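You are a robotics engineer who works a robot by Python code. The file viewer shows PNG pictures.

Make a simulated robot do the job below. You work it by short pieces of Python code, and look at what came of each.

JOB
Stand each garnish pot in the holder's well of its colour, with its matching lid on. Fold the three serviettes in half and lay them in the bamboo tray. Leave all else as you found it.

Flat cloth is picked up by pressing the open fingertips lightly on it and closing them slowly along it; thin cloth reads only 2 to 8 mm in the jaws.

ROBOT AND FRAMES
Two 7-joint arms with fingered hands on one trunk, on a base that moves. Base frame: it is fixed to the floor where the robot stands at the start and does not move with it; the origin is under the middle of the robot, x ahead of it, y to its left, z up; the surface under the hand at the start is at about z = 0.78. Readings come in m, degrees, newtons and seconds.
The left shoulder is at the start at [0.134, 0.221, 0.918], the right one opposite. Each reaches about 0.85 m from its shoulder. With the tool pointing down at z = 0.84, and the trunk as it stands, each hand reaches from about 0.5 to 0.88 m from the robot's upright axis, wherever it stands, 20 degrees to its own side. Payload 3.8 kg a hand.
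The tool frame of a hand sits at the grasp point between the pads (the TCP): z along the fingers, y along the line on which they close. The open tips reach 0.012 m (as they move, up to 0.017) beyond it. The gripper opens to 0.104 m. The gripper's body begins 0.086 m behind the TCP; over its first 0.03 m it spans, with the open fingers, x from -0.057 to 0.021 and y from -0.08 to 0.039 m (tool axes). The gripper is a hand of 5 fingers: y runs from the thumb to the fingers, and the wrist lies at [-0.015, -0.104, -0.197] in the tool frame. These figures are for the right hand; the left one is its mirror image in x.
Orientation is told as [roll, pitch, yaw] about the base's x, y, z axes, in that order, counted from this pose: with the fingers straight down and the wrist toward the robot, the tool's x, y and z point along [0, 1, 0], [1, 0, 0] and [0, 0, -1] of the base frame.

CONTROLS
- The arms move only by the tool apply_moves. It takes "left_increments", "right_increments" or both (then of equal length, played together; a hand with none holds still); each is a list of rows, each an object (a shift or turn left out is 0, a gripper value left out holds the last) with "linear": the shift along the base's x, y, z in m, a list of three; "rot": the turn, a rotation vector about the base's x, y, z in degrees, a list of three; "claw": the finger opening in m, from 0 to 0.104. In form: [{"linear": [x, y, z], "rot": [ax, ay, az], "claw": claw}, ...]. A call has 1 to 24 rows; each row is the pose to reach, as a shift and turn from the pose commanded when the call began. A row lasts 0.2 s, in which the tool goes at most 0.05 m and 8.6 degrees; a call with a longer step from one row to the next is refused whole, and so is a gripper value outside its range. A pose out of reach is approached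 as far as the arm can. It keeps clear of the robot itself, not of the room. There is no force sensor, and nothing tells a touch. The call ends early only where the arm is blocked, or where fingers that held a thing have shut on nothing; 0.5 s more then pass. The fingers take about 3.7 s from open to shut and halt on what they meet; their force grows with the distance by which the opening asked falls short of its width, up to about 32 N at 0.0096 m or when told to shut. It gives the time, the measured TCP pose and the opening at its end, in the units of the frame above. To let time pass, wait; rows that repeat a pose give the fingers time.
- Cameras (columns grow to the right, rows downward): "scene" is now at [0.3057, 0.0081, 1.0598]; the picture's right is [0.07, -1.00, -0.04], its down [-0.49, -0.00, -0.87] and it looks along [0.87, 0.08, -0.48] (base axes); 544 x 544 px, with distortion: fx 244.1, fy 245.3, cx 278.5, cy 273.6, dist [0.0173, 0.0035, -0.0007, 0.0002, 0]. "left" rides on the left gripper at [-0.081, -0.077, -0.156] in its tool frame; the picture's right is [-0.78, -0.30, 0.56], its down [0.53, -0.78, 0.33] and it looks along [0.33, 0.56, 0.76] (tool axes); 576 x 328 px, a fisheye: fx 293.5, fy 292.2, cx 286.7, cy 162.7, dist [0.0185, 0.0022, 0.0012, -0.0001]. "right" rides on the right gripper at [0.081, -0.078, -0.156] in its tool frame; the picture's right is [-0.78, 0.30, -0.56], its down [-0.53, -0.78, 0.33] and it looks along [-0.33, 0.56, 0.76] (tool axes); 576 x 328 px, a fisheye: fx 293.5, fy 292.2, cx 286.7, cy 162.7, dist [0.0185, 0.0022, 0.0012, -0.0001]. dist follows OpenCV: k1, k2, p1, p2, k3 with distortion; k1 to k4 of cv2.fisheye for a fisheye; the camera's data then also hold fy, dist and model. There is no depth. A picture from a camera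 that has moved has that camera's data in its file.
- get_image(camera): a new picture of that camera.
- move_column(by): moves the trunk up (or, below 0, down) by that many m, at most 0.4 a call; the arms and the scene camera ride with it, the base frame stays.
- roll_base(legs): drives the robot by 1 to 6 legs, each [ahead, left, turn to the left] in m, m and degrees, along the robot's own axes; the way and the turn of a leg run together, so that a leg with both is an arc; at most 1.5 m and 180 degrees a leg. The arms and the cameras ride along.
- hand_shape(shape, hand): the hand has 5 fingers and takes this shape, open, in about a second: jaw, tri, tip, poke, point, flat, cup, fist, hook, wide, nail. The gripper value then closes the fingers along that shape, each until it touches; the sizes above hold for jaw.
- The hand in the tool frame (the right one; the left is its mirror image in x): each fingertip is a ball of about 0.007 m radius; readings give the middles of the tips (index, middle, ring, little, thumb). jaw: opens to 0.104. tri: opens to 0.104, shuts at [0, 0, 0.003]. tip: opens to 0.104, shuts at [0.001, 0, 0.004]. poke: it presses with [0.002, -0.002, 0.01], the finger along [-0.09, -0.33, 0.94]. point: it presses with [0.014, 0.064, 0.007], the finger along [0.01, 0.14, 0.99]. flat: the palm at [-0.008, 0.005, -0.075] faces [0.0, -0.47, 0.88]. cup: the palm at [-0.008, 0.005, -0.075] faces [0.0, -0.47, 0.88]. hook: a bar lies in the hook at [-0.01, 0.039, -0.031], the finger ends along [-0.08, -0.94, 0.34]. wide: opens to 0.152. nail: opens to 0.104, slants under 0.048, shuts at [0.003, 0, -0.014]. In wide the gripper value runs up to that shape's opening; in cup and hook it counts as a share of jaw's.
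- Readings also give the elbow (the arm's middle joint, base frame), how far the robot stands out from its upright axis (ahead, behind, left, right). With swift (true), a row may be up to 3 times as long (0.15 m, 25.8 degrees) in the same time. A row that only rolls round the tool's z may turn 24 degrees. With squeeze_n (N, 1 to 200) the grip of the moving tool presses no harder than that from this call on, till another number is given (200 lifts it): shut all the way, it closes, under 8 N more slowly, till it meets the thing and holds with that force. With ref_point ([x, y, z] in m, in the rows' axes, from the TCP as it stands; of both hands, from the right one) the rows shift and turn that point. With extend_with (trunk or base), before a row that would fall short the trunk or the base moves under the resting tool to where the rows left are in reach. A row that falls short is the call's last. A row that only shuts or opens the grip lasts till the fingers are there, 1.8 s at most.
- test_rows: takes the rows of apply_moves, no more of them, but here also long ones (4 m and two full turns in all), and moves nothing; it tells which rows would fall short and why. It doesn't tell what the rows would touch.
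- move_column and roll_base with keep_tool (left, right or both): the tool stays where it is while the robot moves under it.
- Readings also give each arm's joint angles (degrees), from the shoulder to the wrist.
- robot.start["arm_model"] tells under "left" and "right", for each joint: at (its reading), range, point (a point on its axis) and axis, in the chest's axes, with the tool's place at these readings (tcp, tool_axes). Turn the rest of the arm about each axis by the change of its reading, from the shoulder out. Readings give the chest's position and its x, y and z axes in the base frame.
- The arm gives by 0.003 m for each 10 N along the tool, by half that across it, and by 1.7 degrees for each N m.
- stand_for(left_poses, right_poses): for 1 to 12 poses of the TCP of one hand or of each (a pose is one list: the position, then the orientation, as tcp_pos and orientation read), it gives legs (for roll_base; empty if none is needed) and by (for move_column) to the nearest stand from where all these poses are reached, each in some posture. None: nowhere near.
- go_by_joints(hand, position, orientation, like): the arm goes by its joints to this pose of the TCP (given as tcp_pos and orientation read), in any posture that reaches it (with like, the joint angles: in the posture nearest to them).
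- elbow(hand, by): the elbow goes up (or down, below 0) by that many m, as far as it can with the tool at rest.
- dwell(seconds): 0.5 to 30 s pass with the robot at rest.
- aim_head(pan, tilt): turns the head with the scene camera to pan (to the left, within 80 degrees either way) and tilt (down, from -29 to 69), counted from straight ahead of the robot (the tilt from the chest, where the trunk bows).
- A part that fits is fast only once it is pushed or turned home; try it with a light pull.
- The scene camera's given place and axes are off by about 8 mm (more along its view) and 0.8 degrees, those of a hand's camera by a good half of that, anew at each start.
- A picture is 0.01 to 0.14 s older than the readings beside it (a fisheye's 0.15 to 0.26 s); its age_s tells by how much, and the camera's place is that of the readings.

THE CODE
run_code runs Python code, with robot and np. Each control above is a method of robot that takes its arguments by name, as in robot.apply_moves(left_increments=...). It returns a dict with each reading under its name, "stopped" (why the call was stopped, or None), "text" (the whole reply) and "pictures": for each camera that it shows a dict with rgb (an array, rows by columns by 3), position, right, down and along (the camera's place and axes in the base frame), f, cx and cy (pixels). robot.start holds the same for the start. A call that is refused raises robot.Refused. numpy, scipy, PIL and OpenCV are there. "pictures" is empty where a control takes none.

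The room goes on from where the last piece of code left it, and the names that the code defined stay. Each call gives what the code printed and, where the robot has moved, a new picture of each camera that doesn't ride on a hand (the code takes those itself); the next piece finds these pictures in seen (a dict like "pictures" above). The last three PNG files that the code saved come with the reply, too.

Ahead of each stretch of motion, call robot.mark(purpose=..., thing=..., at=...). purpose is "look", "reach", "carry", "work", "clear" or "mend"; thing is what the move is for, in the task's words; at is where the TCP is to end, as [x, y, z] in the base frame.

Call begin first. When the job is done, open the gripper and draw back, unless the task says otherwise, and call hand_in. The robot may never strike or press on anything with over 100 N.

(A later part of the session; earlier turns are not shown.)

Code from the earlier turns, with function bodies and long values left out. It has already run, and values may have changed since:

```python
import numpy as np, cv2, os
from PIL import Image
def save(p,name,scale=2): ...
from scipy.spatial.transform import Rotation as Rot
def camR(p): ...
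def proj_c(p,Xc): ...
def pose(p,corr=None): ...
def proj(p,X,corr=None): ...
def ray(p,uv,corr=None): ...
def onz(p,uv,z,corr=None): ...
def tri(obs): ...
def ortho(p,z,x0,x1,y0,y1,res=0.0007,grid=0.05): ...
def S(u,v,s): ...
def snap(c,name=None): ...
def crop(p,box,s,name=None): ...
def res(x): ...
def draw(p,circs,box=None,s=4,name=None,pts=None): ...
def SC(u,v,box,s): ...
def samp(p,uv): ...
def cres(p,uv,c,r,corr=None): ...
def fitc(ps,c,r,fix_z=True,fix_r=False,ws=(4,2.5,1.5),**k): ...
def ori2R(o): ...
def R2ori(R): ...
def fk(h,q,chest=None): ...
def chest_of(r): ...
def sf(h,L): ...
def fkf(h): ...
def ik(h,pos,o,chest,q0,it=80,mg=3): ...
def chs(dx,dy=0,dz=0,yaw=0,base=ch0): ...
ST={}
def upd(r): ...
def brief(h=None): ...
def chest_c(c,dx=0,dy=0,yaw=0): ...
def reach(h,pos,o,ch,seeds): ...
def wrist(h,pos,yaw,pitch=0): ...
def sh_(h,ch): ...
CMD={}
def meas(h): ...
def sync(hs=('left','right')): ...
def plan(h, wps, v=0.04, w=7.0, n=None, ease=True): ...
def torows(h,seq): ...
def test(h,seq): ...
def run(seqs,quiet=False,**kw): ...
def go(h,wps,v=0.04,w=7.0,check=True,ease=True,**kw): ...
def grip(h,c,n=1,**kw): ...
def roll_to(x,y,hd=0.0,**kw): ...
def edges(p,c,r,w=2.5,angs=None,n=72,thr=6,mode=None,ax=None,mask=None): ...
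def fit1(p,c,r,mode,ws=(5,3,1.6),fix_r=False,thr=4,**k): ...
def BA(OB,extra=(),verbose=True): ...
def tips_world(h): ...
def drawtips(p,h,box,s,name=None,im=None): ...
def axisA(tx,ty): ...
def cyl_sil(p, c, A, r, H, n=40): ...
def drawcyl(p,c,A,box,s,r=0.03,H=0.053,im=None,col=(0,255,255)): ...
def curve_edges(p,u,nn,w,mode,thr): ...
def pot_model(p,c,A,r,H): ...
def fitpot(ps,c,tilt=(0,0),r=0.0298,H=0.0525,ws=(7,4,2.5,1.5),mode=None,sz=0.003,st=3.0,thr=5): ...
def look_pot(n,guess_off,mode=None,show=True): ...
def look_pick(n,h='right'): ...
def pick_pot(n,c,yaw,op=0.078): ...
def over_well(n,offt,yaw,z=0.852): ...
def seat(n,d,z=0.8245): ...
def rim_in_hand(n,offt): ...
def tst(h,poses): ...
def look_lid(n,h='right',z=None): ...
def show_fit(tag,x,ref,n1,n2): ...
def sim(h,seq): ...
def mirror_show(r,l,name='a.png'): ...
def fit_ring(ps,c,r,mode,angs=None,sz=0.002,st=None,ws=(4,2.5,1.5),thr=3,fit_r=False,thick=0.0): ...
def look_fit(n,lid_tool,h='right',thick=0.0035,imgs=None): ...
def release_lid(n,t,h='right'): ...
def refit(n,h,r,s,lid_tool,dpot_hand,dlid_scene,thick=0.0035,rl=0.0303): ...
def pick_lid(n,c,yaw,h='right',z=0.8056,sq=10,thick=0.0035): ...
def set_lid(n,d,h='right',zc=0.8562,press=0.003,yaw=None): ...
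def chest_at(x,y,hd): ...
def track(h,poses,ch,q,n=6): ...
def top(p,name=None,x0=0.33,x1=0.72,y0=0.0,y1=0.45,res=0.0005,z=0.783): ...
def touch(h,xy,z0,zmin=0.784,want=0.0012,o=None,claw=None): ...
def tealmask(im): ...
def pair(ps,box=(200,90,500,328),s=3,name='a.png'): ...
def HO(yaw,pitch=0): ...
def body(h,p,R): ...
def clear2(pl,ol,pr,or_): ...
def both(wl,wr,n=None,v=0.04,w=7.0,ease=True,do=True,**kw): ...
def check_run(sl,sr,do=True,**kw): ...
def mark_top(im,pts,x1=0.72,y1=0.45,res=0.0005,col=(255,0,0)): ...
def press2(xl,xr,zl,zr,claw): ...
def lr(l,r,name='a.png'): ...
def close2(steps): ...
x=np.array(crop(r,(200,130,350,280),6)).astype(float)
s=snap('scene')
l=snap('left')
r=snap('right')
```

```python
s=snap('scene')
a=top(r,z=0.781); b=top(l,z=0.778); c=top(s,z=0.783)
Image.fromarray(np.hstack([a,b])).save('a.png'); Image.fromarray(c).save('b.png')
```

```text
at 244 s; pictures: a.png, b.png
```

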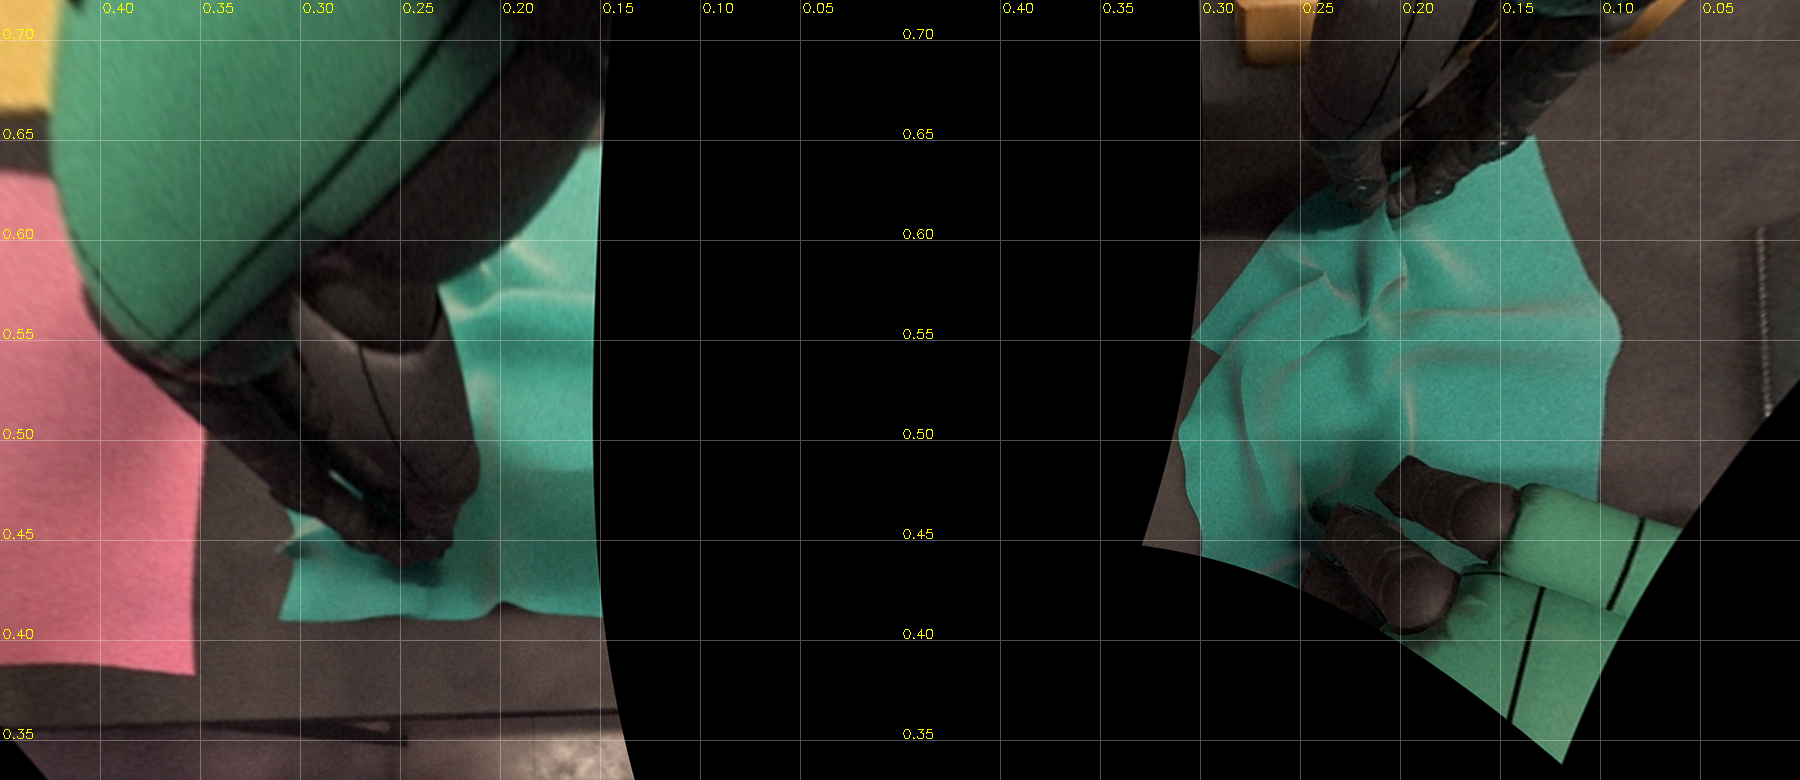

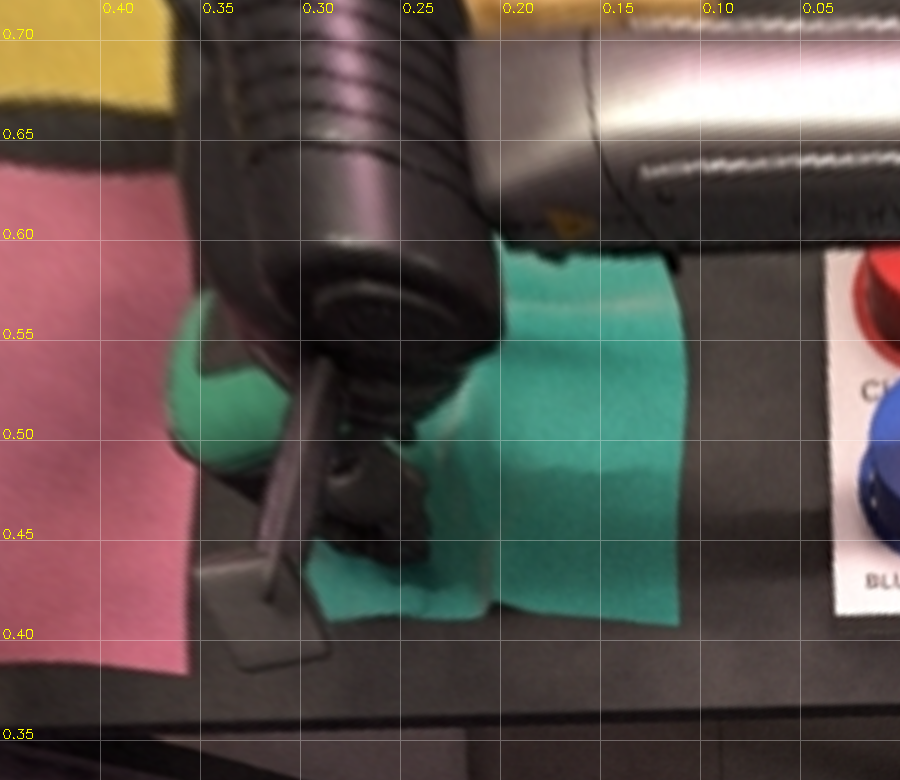

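```python
def enh(im,lo=40,hi=190):
    g=np.array(im)[:,:,1].astype(float); return np.uint8(np.clip((g-lo)/(hi-lo),0,1)*255)
rs=[snap('right') for _ in range(6)]
ra=dict(rs[0]); ra['rgb']=np.uint8(np.mean([x['rgb'] for x in rs],0))
Image.fromarray(enh(crop(ra,(210,100,350,300),6))).save('a.png')
ls=[snap('left') for _ in range(6)]
la=dict(ls[0]); la['rgb']=np.uint8(np.mean([x['rgb'] for x in ls],0))
Image.fromarray(enh(crop(la,(230,0,576,328),4))).save('b.png')
```

```text
at 244 s; pictures: a.png, b.png
```

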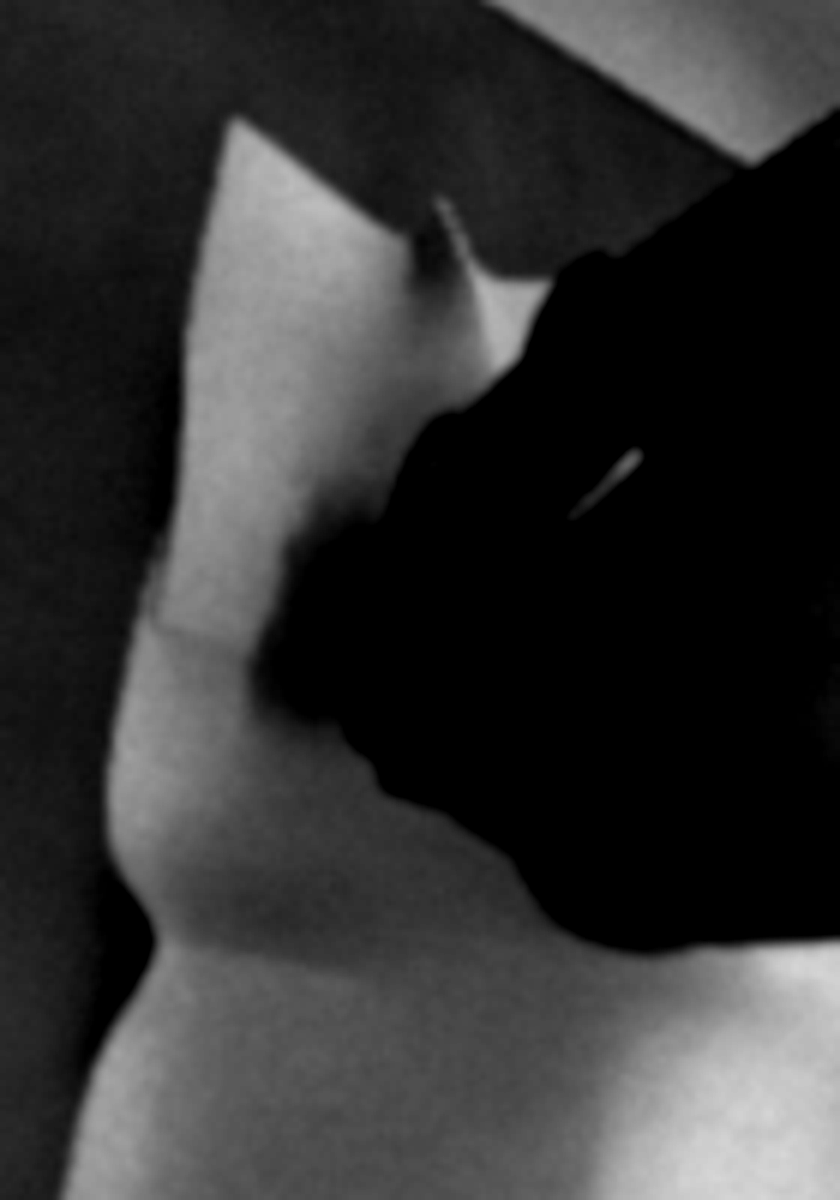

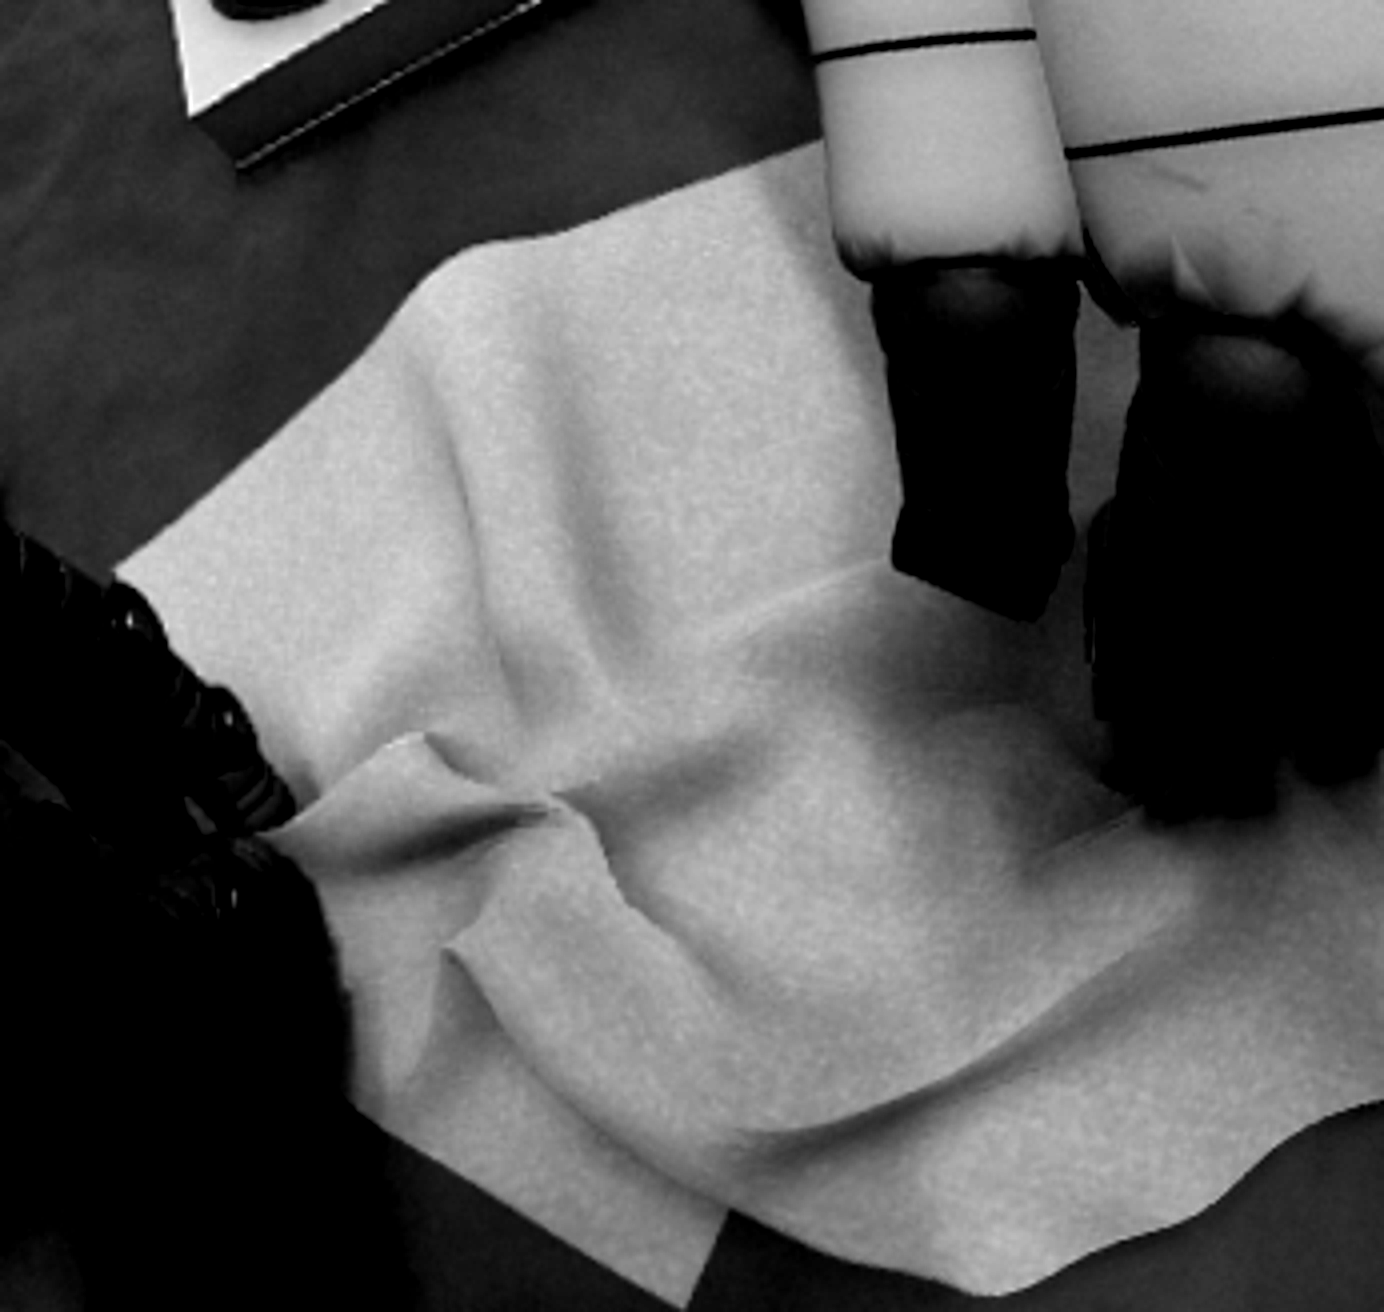

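```python
robot.mark(purpose='mend',thing='teal serviette',at=[0.428,0.325,0.791])
o=HO(76)
seq=plan('right',[([0.430,0.270,0.812],o,None),([0.428,0.285,0.802],o,None,0.02)],ease=False)
R=ori2R(o)
seq+=[(np.array(p),R,None) for p in([0.428,0.285,0.795],[0.428,0.285,0.7905],[0.428,0.286,0.790],[0.4275,0.295,0.790],[0.427,0.306,0.790],[0.4265,0.317,0.790],[0.426,0.327,0.790],[0.426,0.329,0.790])]
sl=[(CMD['left'][0],CMD['left'][1],None)]*len(seq)
check_run(sl,seq,do=False)
run({'right':seq})
r=snap('right'); print(ST['right_fingertips'])
Image.fromarray(top(r,z=0.781)).save('a.png'); save(r,'b.png',2)
```

```text
rows 10 hand gap, shelf gap [0.005 0.263] elbow y 0.431 ['right hand would fall short: row 8, 9, 10 (row 8: joint 2 at its end (1 is at the shoulder); short by 0.006 m and 0.0 degrees; no clear posture reaches the last pose from here; it does with the base 0.071 m ahead and 0.071 to the left; it does with the tool turned by [13.0, 8.0, 0.0] degrees about the base axes; with extend_with the robot looks for a place from which the rows are in reach)']
right [0.4273, 0.3113, 0.7922] [0.1, 0.1, 76.2] w 0.0 err mm [  1.3 -17.7   2.2] q [88.8, -23.5, -89.8, 64.1, -113.6, 53.5, -165.5] elb [0.3761, -0.1191, 1.0001] trunk -0.152 t 245.6
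[[0.0062, 0.0095, 0.004], [-0.0095, -0.0023, 0.0028], [-0.0271, -0.0004, 0.0002], [-0.0426, 0.0019, -0.0119], [0.0007, 0.0016, 0.0017]]
at 246 s; pictures: scene, a.png, b.png
```

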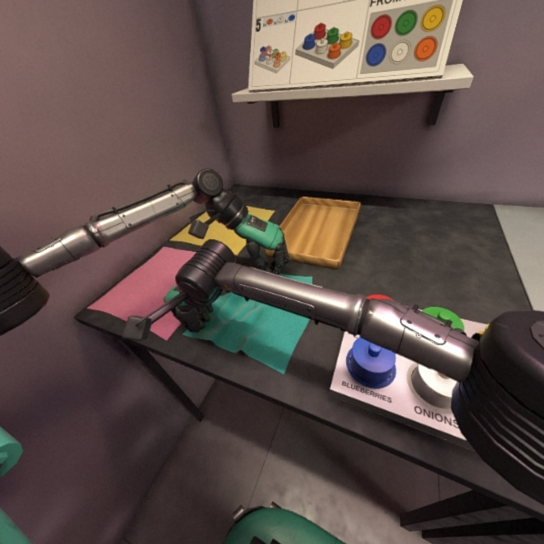

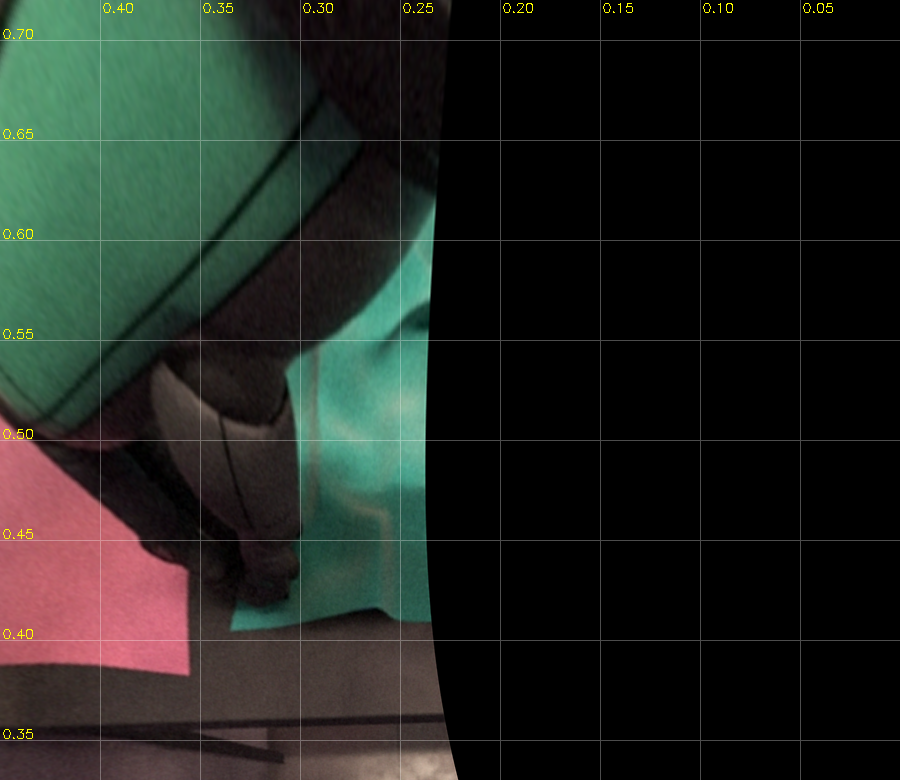

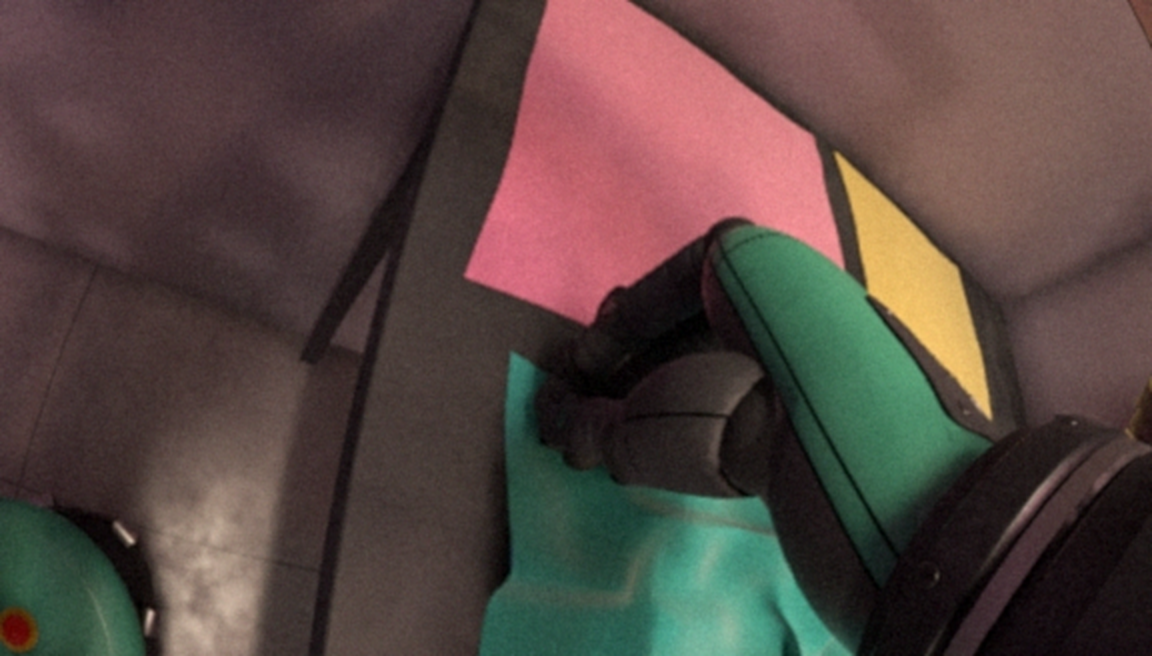

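```python
sync(('right',)); p,R=CMD['right']
def rv(v): return Rot.from_rotvec(np.radians(v)).as_matrix()
seq=[(np.array([0.4268-0.001*f,0.3113+0.019*f,0.7902]),rv(np.array([11,5,0])*g)@R,None) for f,g in((0.2,0.45),(0.6,0.8),(1,1))]
t=robot.test_rows(right_increments=torows('right',seq))['text']; print(t.split('\n')[0])
print([clear2(CMD['left'][0],R2ori(CMD['left'][1]),x[0],R2ori(x[1])) for x in seq])
```

```text
every row is in reach
[(np.float64(0.019), np.float64(0.263)), (np.float64(0.021), np.float64(0.263)), (np.float64(0.019), np.float64(0.263))]
at 248 s; pictures: scene
```

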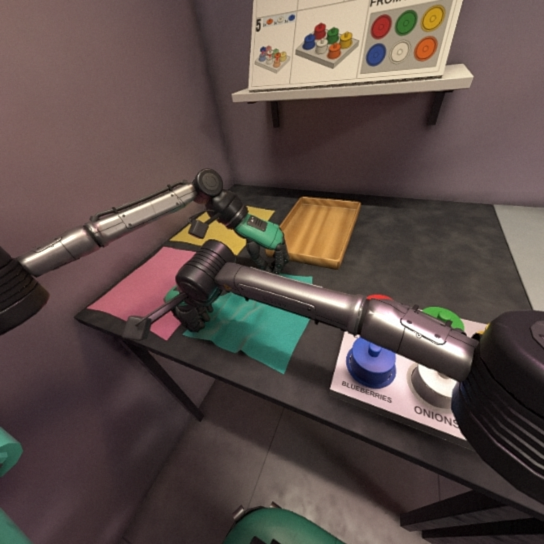

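```python
seq=[(x[0]+[0,0,0.001],x[1],None) for x in seq]
run({'right':seq},quiet=True); print(ST['right_tcp_pos'])
robot.mark(purpose='reach',thing='teal serviette',at=[0.435,0.228,0.815])
R1=seq[-1][1]
go('right',[([0.426,0.328,0.806],R2ori(R1),0.0,0.012),([0.430,0.29,0.822],None,0.02,0.02),([0.435,0.228,0.818],HO(76),0.05,0.015)])
sync(('right',)); print(ST['right_fingertips'])
r=snap('right'); s=snap('scene')
Image.fromarray(np.hstack([mark_top(top(r,z=0.781),tips_world('right')),top(s)])).save('a.png'); save(r,'b.png',2)
```

```text
[0.4263, 0.3307, 0.7907]
right [0.435, 0.2284, 0.8152] [0.0, -0.1, 75.8] w 0.0442 err mm [ 0.   0.4 -2.8] q [96.8, -5.4, -92.5, 87.8, -110.4, 53.0, -157.5] elb [0.4151, -0.2059, 1.0279] trunk -0.152 t 253.6
[[0.0056, 0.031, 0.004], [-0.0106, 0.0326, 0.004], [-0.0266, 0.0314, 0.0], [-0.043, 0.0345, -0.012], [-0.0001, -0.0321, 0.0029]]
at 254 s; pictures: scene, a.png, b.png
```

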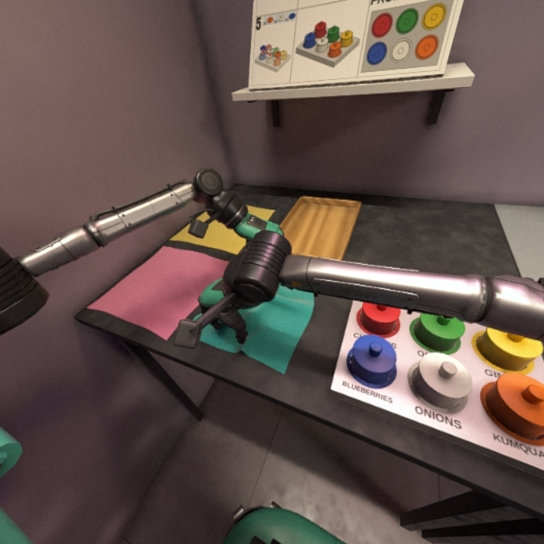

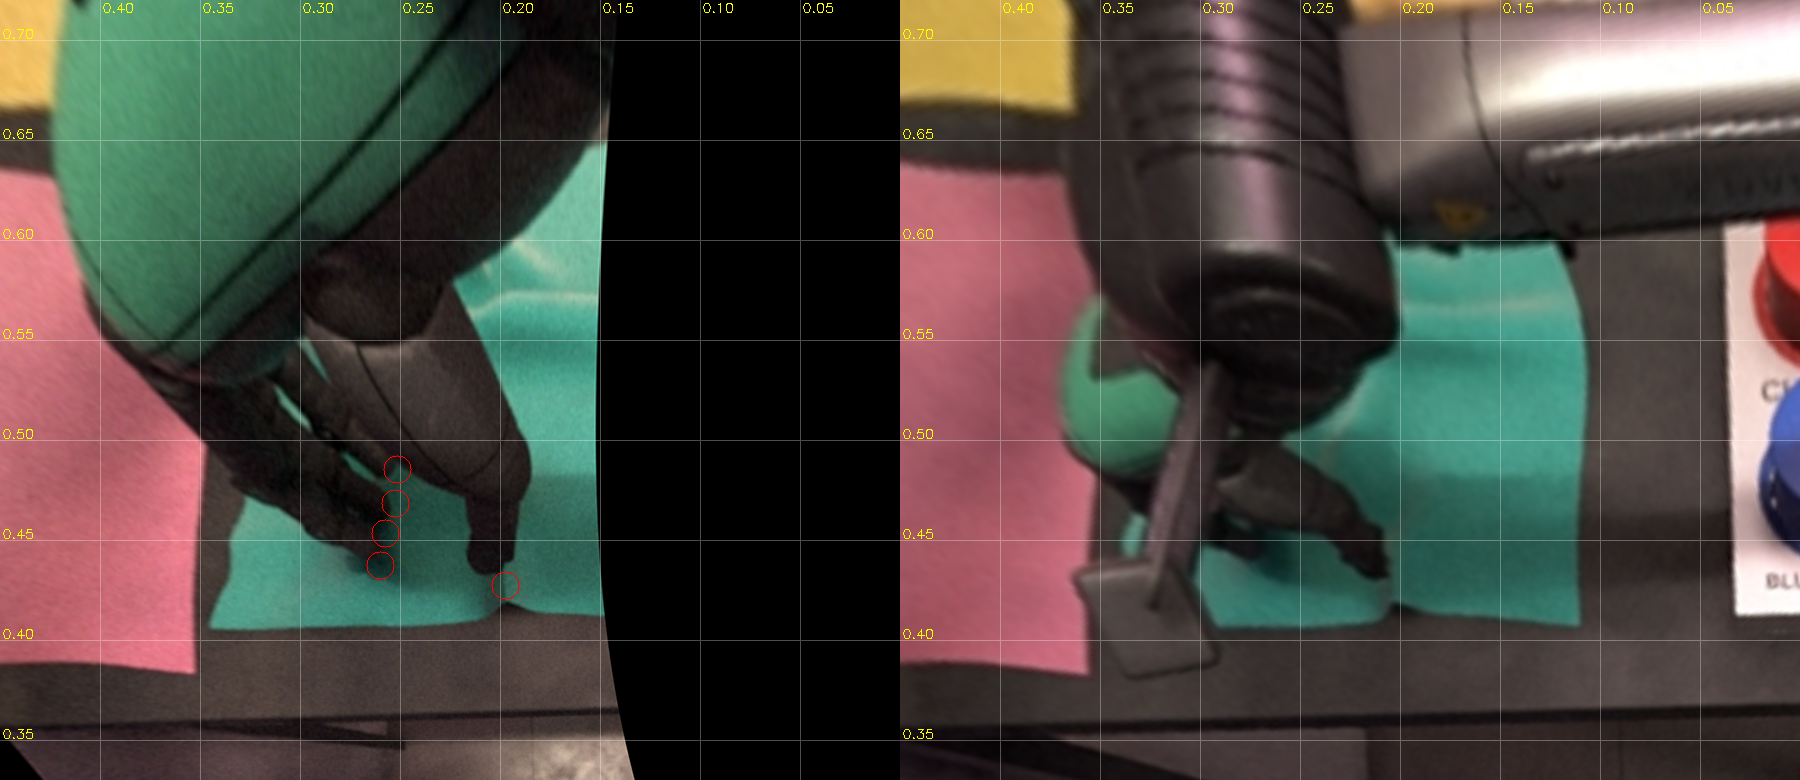

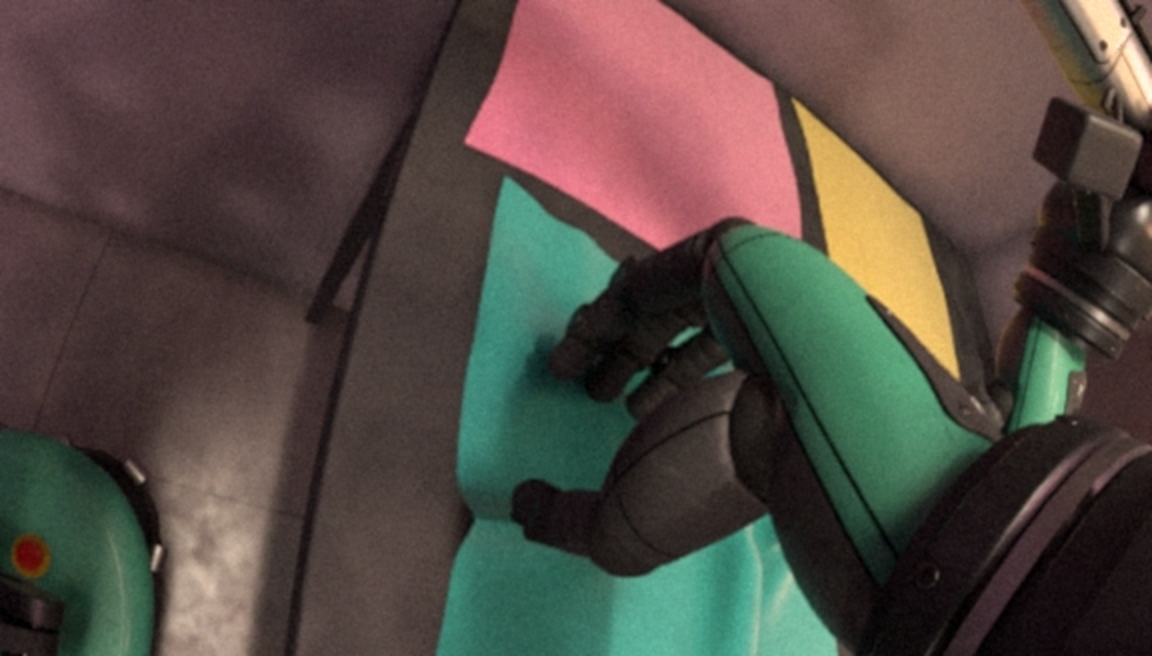

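```python
robot.mark(purpose='reach',thing='teal serviette',at=[0.436,0.2215,0.789])
R=ori2R(HO(76,1.5))
run({'right':[(np.array([0.436,y,z]),R,0.064) for y,z in((0.225,0.812),(0.222,0.807),(0.2215,0.800),(0.2215,0.794),(0.2215,0.789))]})
print(ST['right_fingertips']); r0=snap('right')
grip('right',0.025,squeeze_n=15); print(ST['right_fingertips']); r1=snap('right')
pair([r0,r1],box=(150,60,400,328),s=3.2)
```

```text
right [0.4348, 0.2223, 0.793] [-0.2, -1.3, 75.8] w 0.0636 err mm [-1.2  0.8  4. ] q [94.7, -3.7, -94.7, 89.2, -113.7, 49.8, -156.4] elb [0.414, -0.214, 1.0159] trunk -0.152 t 254.9
[[0.0065, 0.0393, 0.0042], [-0.011, 0.0393, 0.0046], [-0.028, 0.0394, -0.0002], [-0.0426, 0.042, -0.0118], [-0.0005, -0.0393, 0.003]]
right [0.4359, 0.2228, 0.7899] [-0.2, -1.4, 75.9] w 0.0273 err mm [-0.1  1.3  0.9] q [94.5, -3.6, -94.9, 89.2, -114.0, 49.5, -156.4] elb [0.4152, -0.215, 1.0149] trunk -0.152 t 256.2
[[0.006, 0.0109, 0.0013], [-0.0113, 0.0173, 0.0018], [-0.0276, 0.0168, -0.0001], [-0.0431, 0.0188, -0.0119], [0.0022, -0.0083, -0.0012]]
at 257 s; pictures: scene, a.png
```

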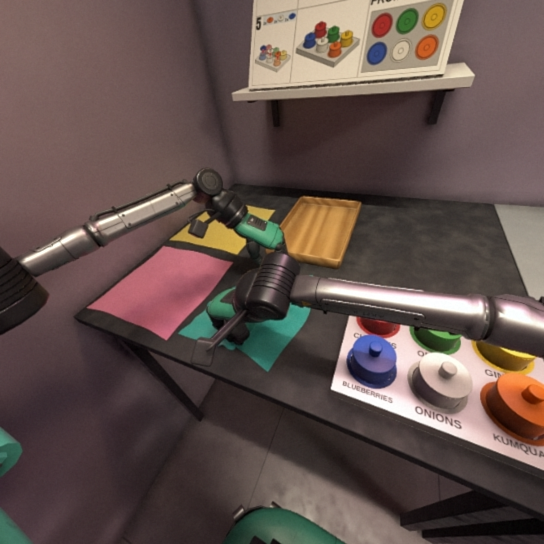

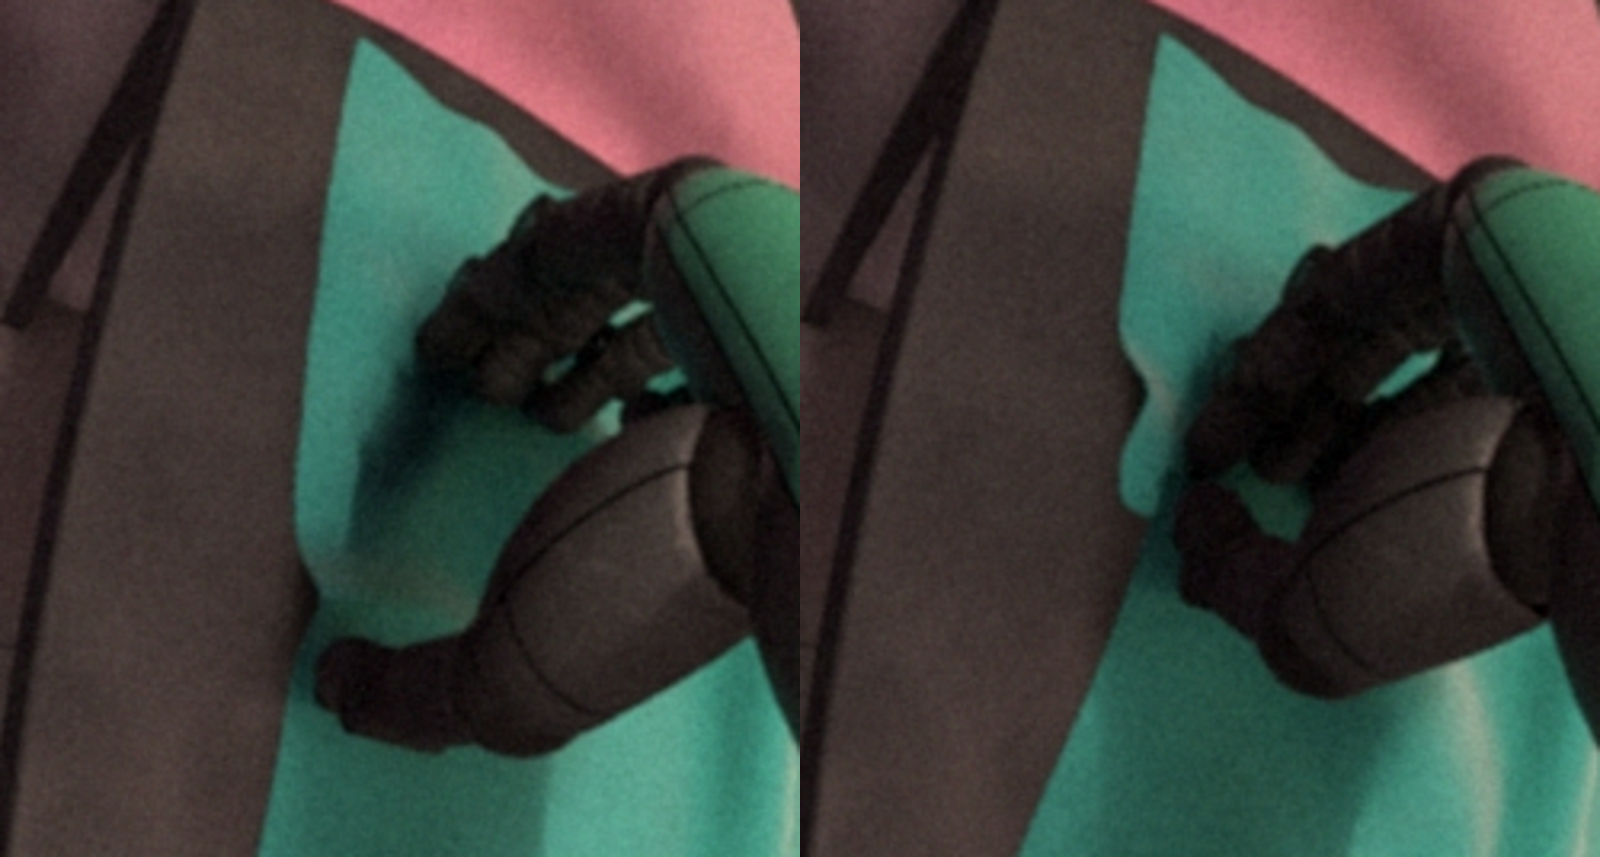

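```python
p,R=CMD['right']
run({'right':[(p+[0,0,-0.002],R,0.018),(p+[0,0,-0.002],R,0.0)]},squeeze_n=15); print(ST['right_fingertips']); r2=snap('right')
pair([r1,r2],box=(150,60,400,328),s=3.2)
```

```text
right [0.4359, 0.222, 0.7915] [-0.1, -1.7, 75.8] w 0.0 err mm [-0.1  0.5  4.5] q [94.5, -3.5, -94.8, 89.3, -114.0, 49.4, -156.3] elb [0.4149, -0.216, 1.0148] trunk -0.152 t 258.4
[[0.0071, -0.0004, 0.0032], [-0.011, 0.0047, 0.002], [-0.0284, -0.0003, 0.001], [-0.0418, 0.0023, -0.0119], [-0.0022, -0.0016, 0.0016]]
at 259 s; pictures: scene, a.png
```

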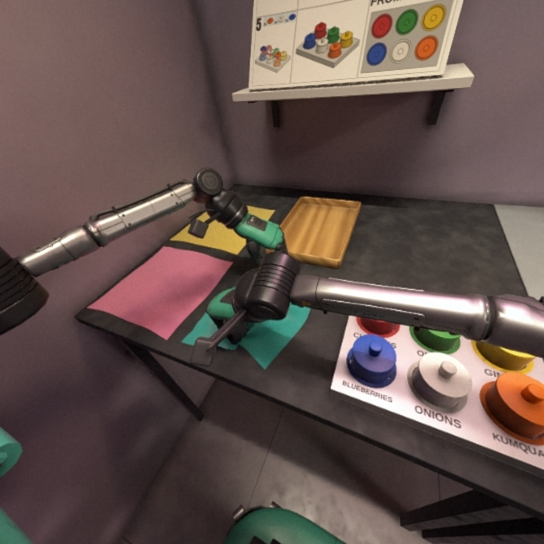

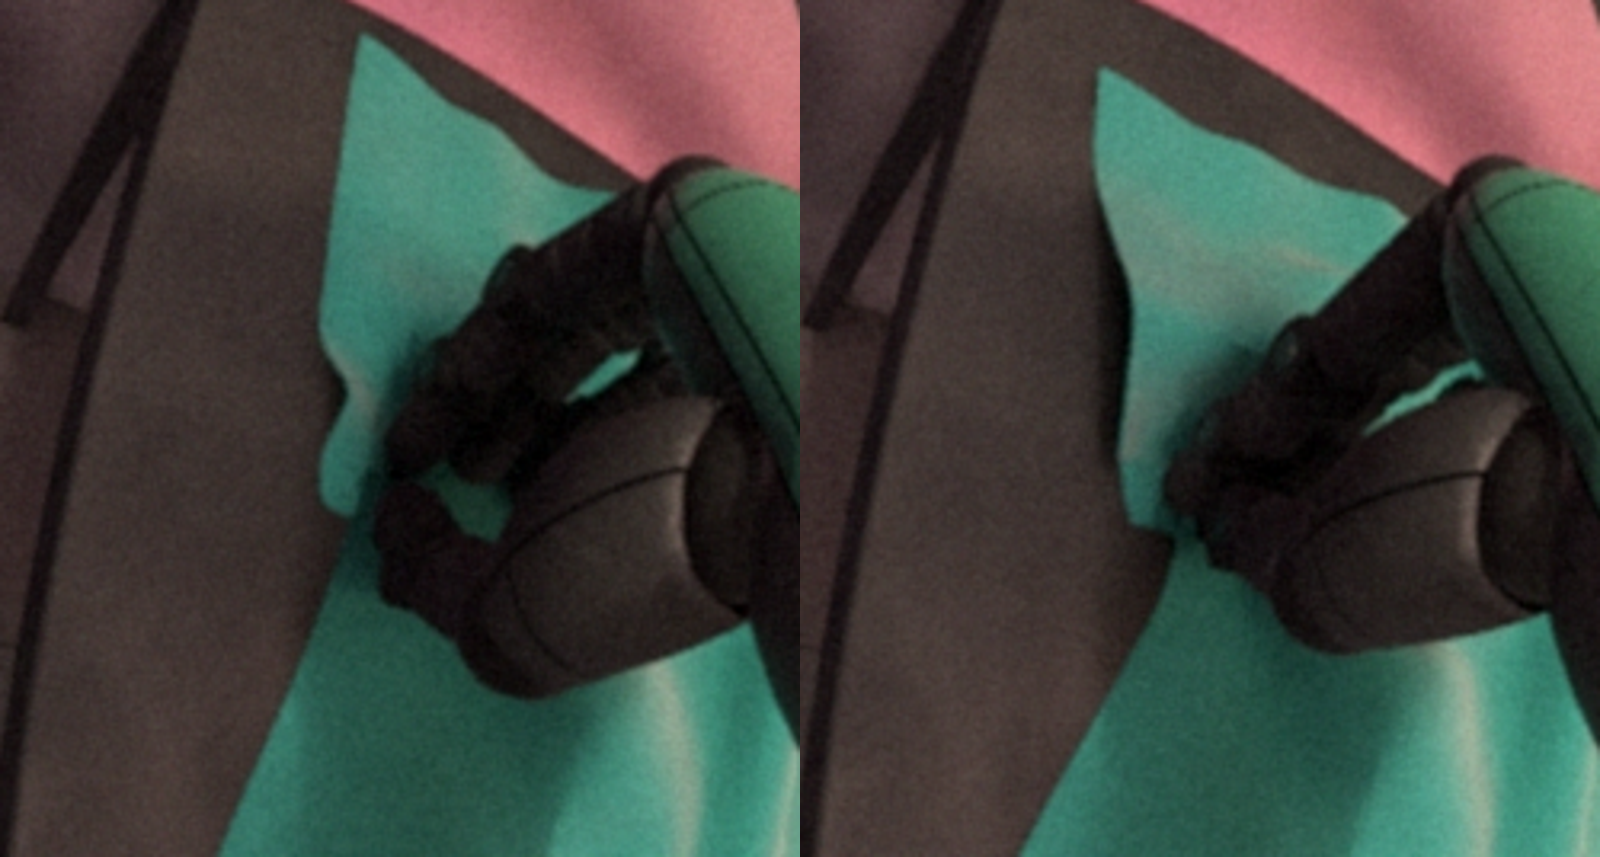

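```python
robot.mark(purpose='work',thing='teal serviette',at=[0.436,0.222,0.812])
p,R=CMD['right']
run({'right':[(np.array([p[0],p[1],z]),R,None) for z in(0.793,0.799,0.806,0.812)]}); print(ST['right_fingertips']); r3=snap('right')
pair([r2,r3],box=(150,60,400,328),s=3.2)
```

```text
right [0.4355, 0.2216, 0.8116] [-0.2, -1.5, 75.8] w 0.0 err mm [-0.5  0.1 -0.4] q [96.4, -3.2, -93.1, 90.4, -112.2, 51.3, -156.3] elb [0.416, -0.2169, 1.025] trunk -0.152 t 260.0
[[0.0064, 0.0017, 0.0034], [-0.0114, 0.0068, 0.0026], [-0.028, 0.0032, -0.0002], [-0.0423, 0.0041, -0.0118], [-0.0032, -0.0001, 0.0011]]
at 260 s; pictures: scene, a.png
```

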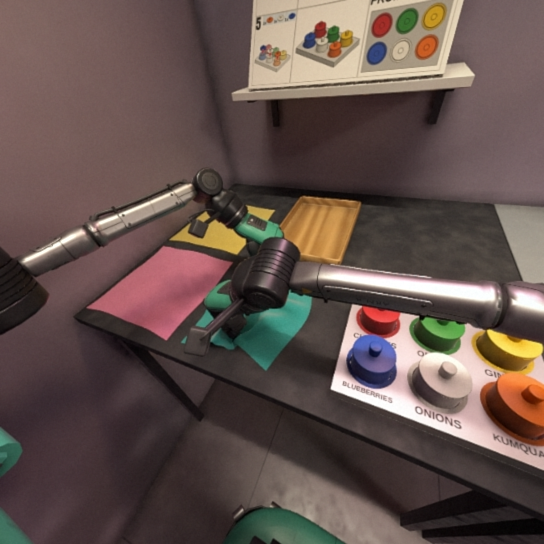

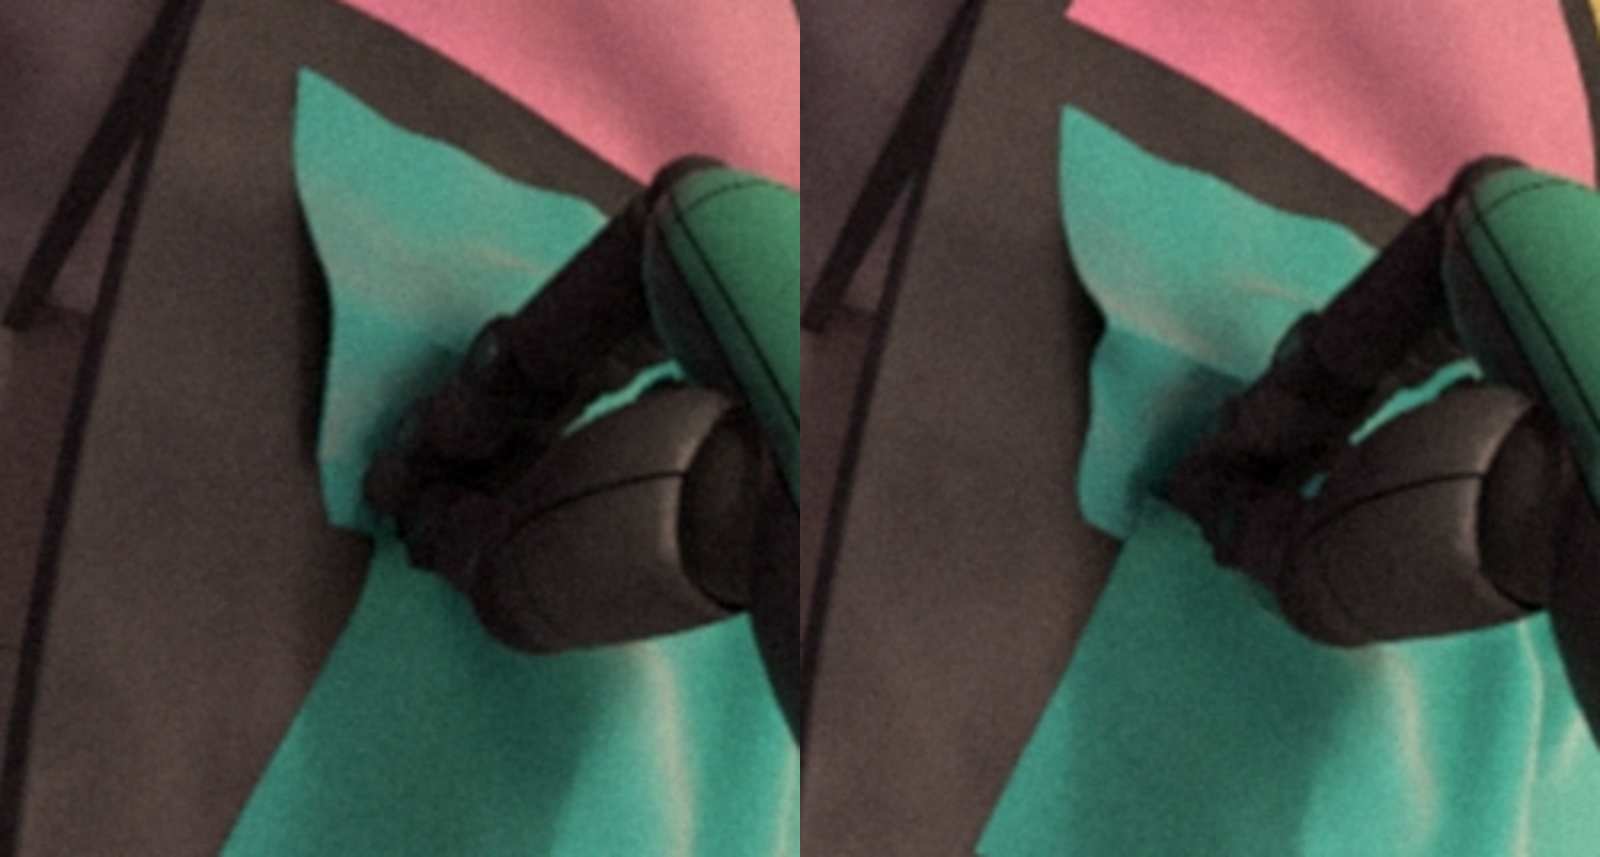

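```python
robot.mark(purpose='mend',thing='teal serviette',at=[0.44,0.225,0.815])
R=ori2R(HO(76))
run({'right':[(np.array([0.438,0.223,0.815]),R,0.01),(np.array([0.438,0.223,0.815]),R,0.06)]}); print(ST['right_fingertips'])
def avg(c,n=4):
    xs=[snap(c) for _ in range(n)]; a=dict(xs[-1]); a['rgb']=np.uint8(np.mean([x['rgb'] for x in xs],0)); return a
r=avg('right'); s=avg('scene'); l=avg('left')
Image.fromarray(np.hstack([mark_top(top(r,z=0.781),tips_world('right')),top(s)])).save('a.png'); Image.fromarray(enh(crop(r,(190,70,380,328),5))).save('b.png'); save(l,'c.png',2.5)
```

```text
right [0.4377, 0.2234, 0.8154] [0.1, 0.3, 76.3] w 0.0602 err mm [-0.3  0.4  0.4] q [97.1, -4.7, -92.5, 88.0, -109.1, 53.0, -158.9] elb [0.4158, -0.2101, 1.029] trunk -0.152 t 261.5
[[0.0057, 0.0371, 0.0047], [-0.0103, 0.037, 0.0041], [-0.0282, 0.0368, -0.0001], [-0.0414, 0.0399, -0.012], [0.0, -0.0386, 0.0026]]
at 262 s; pictures: scene, a.png, b.png, c.png
```

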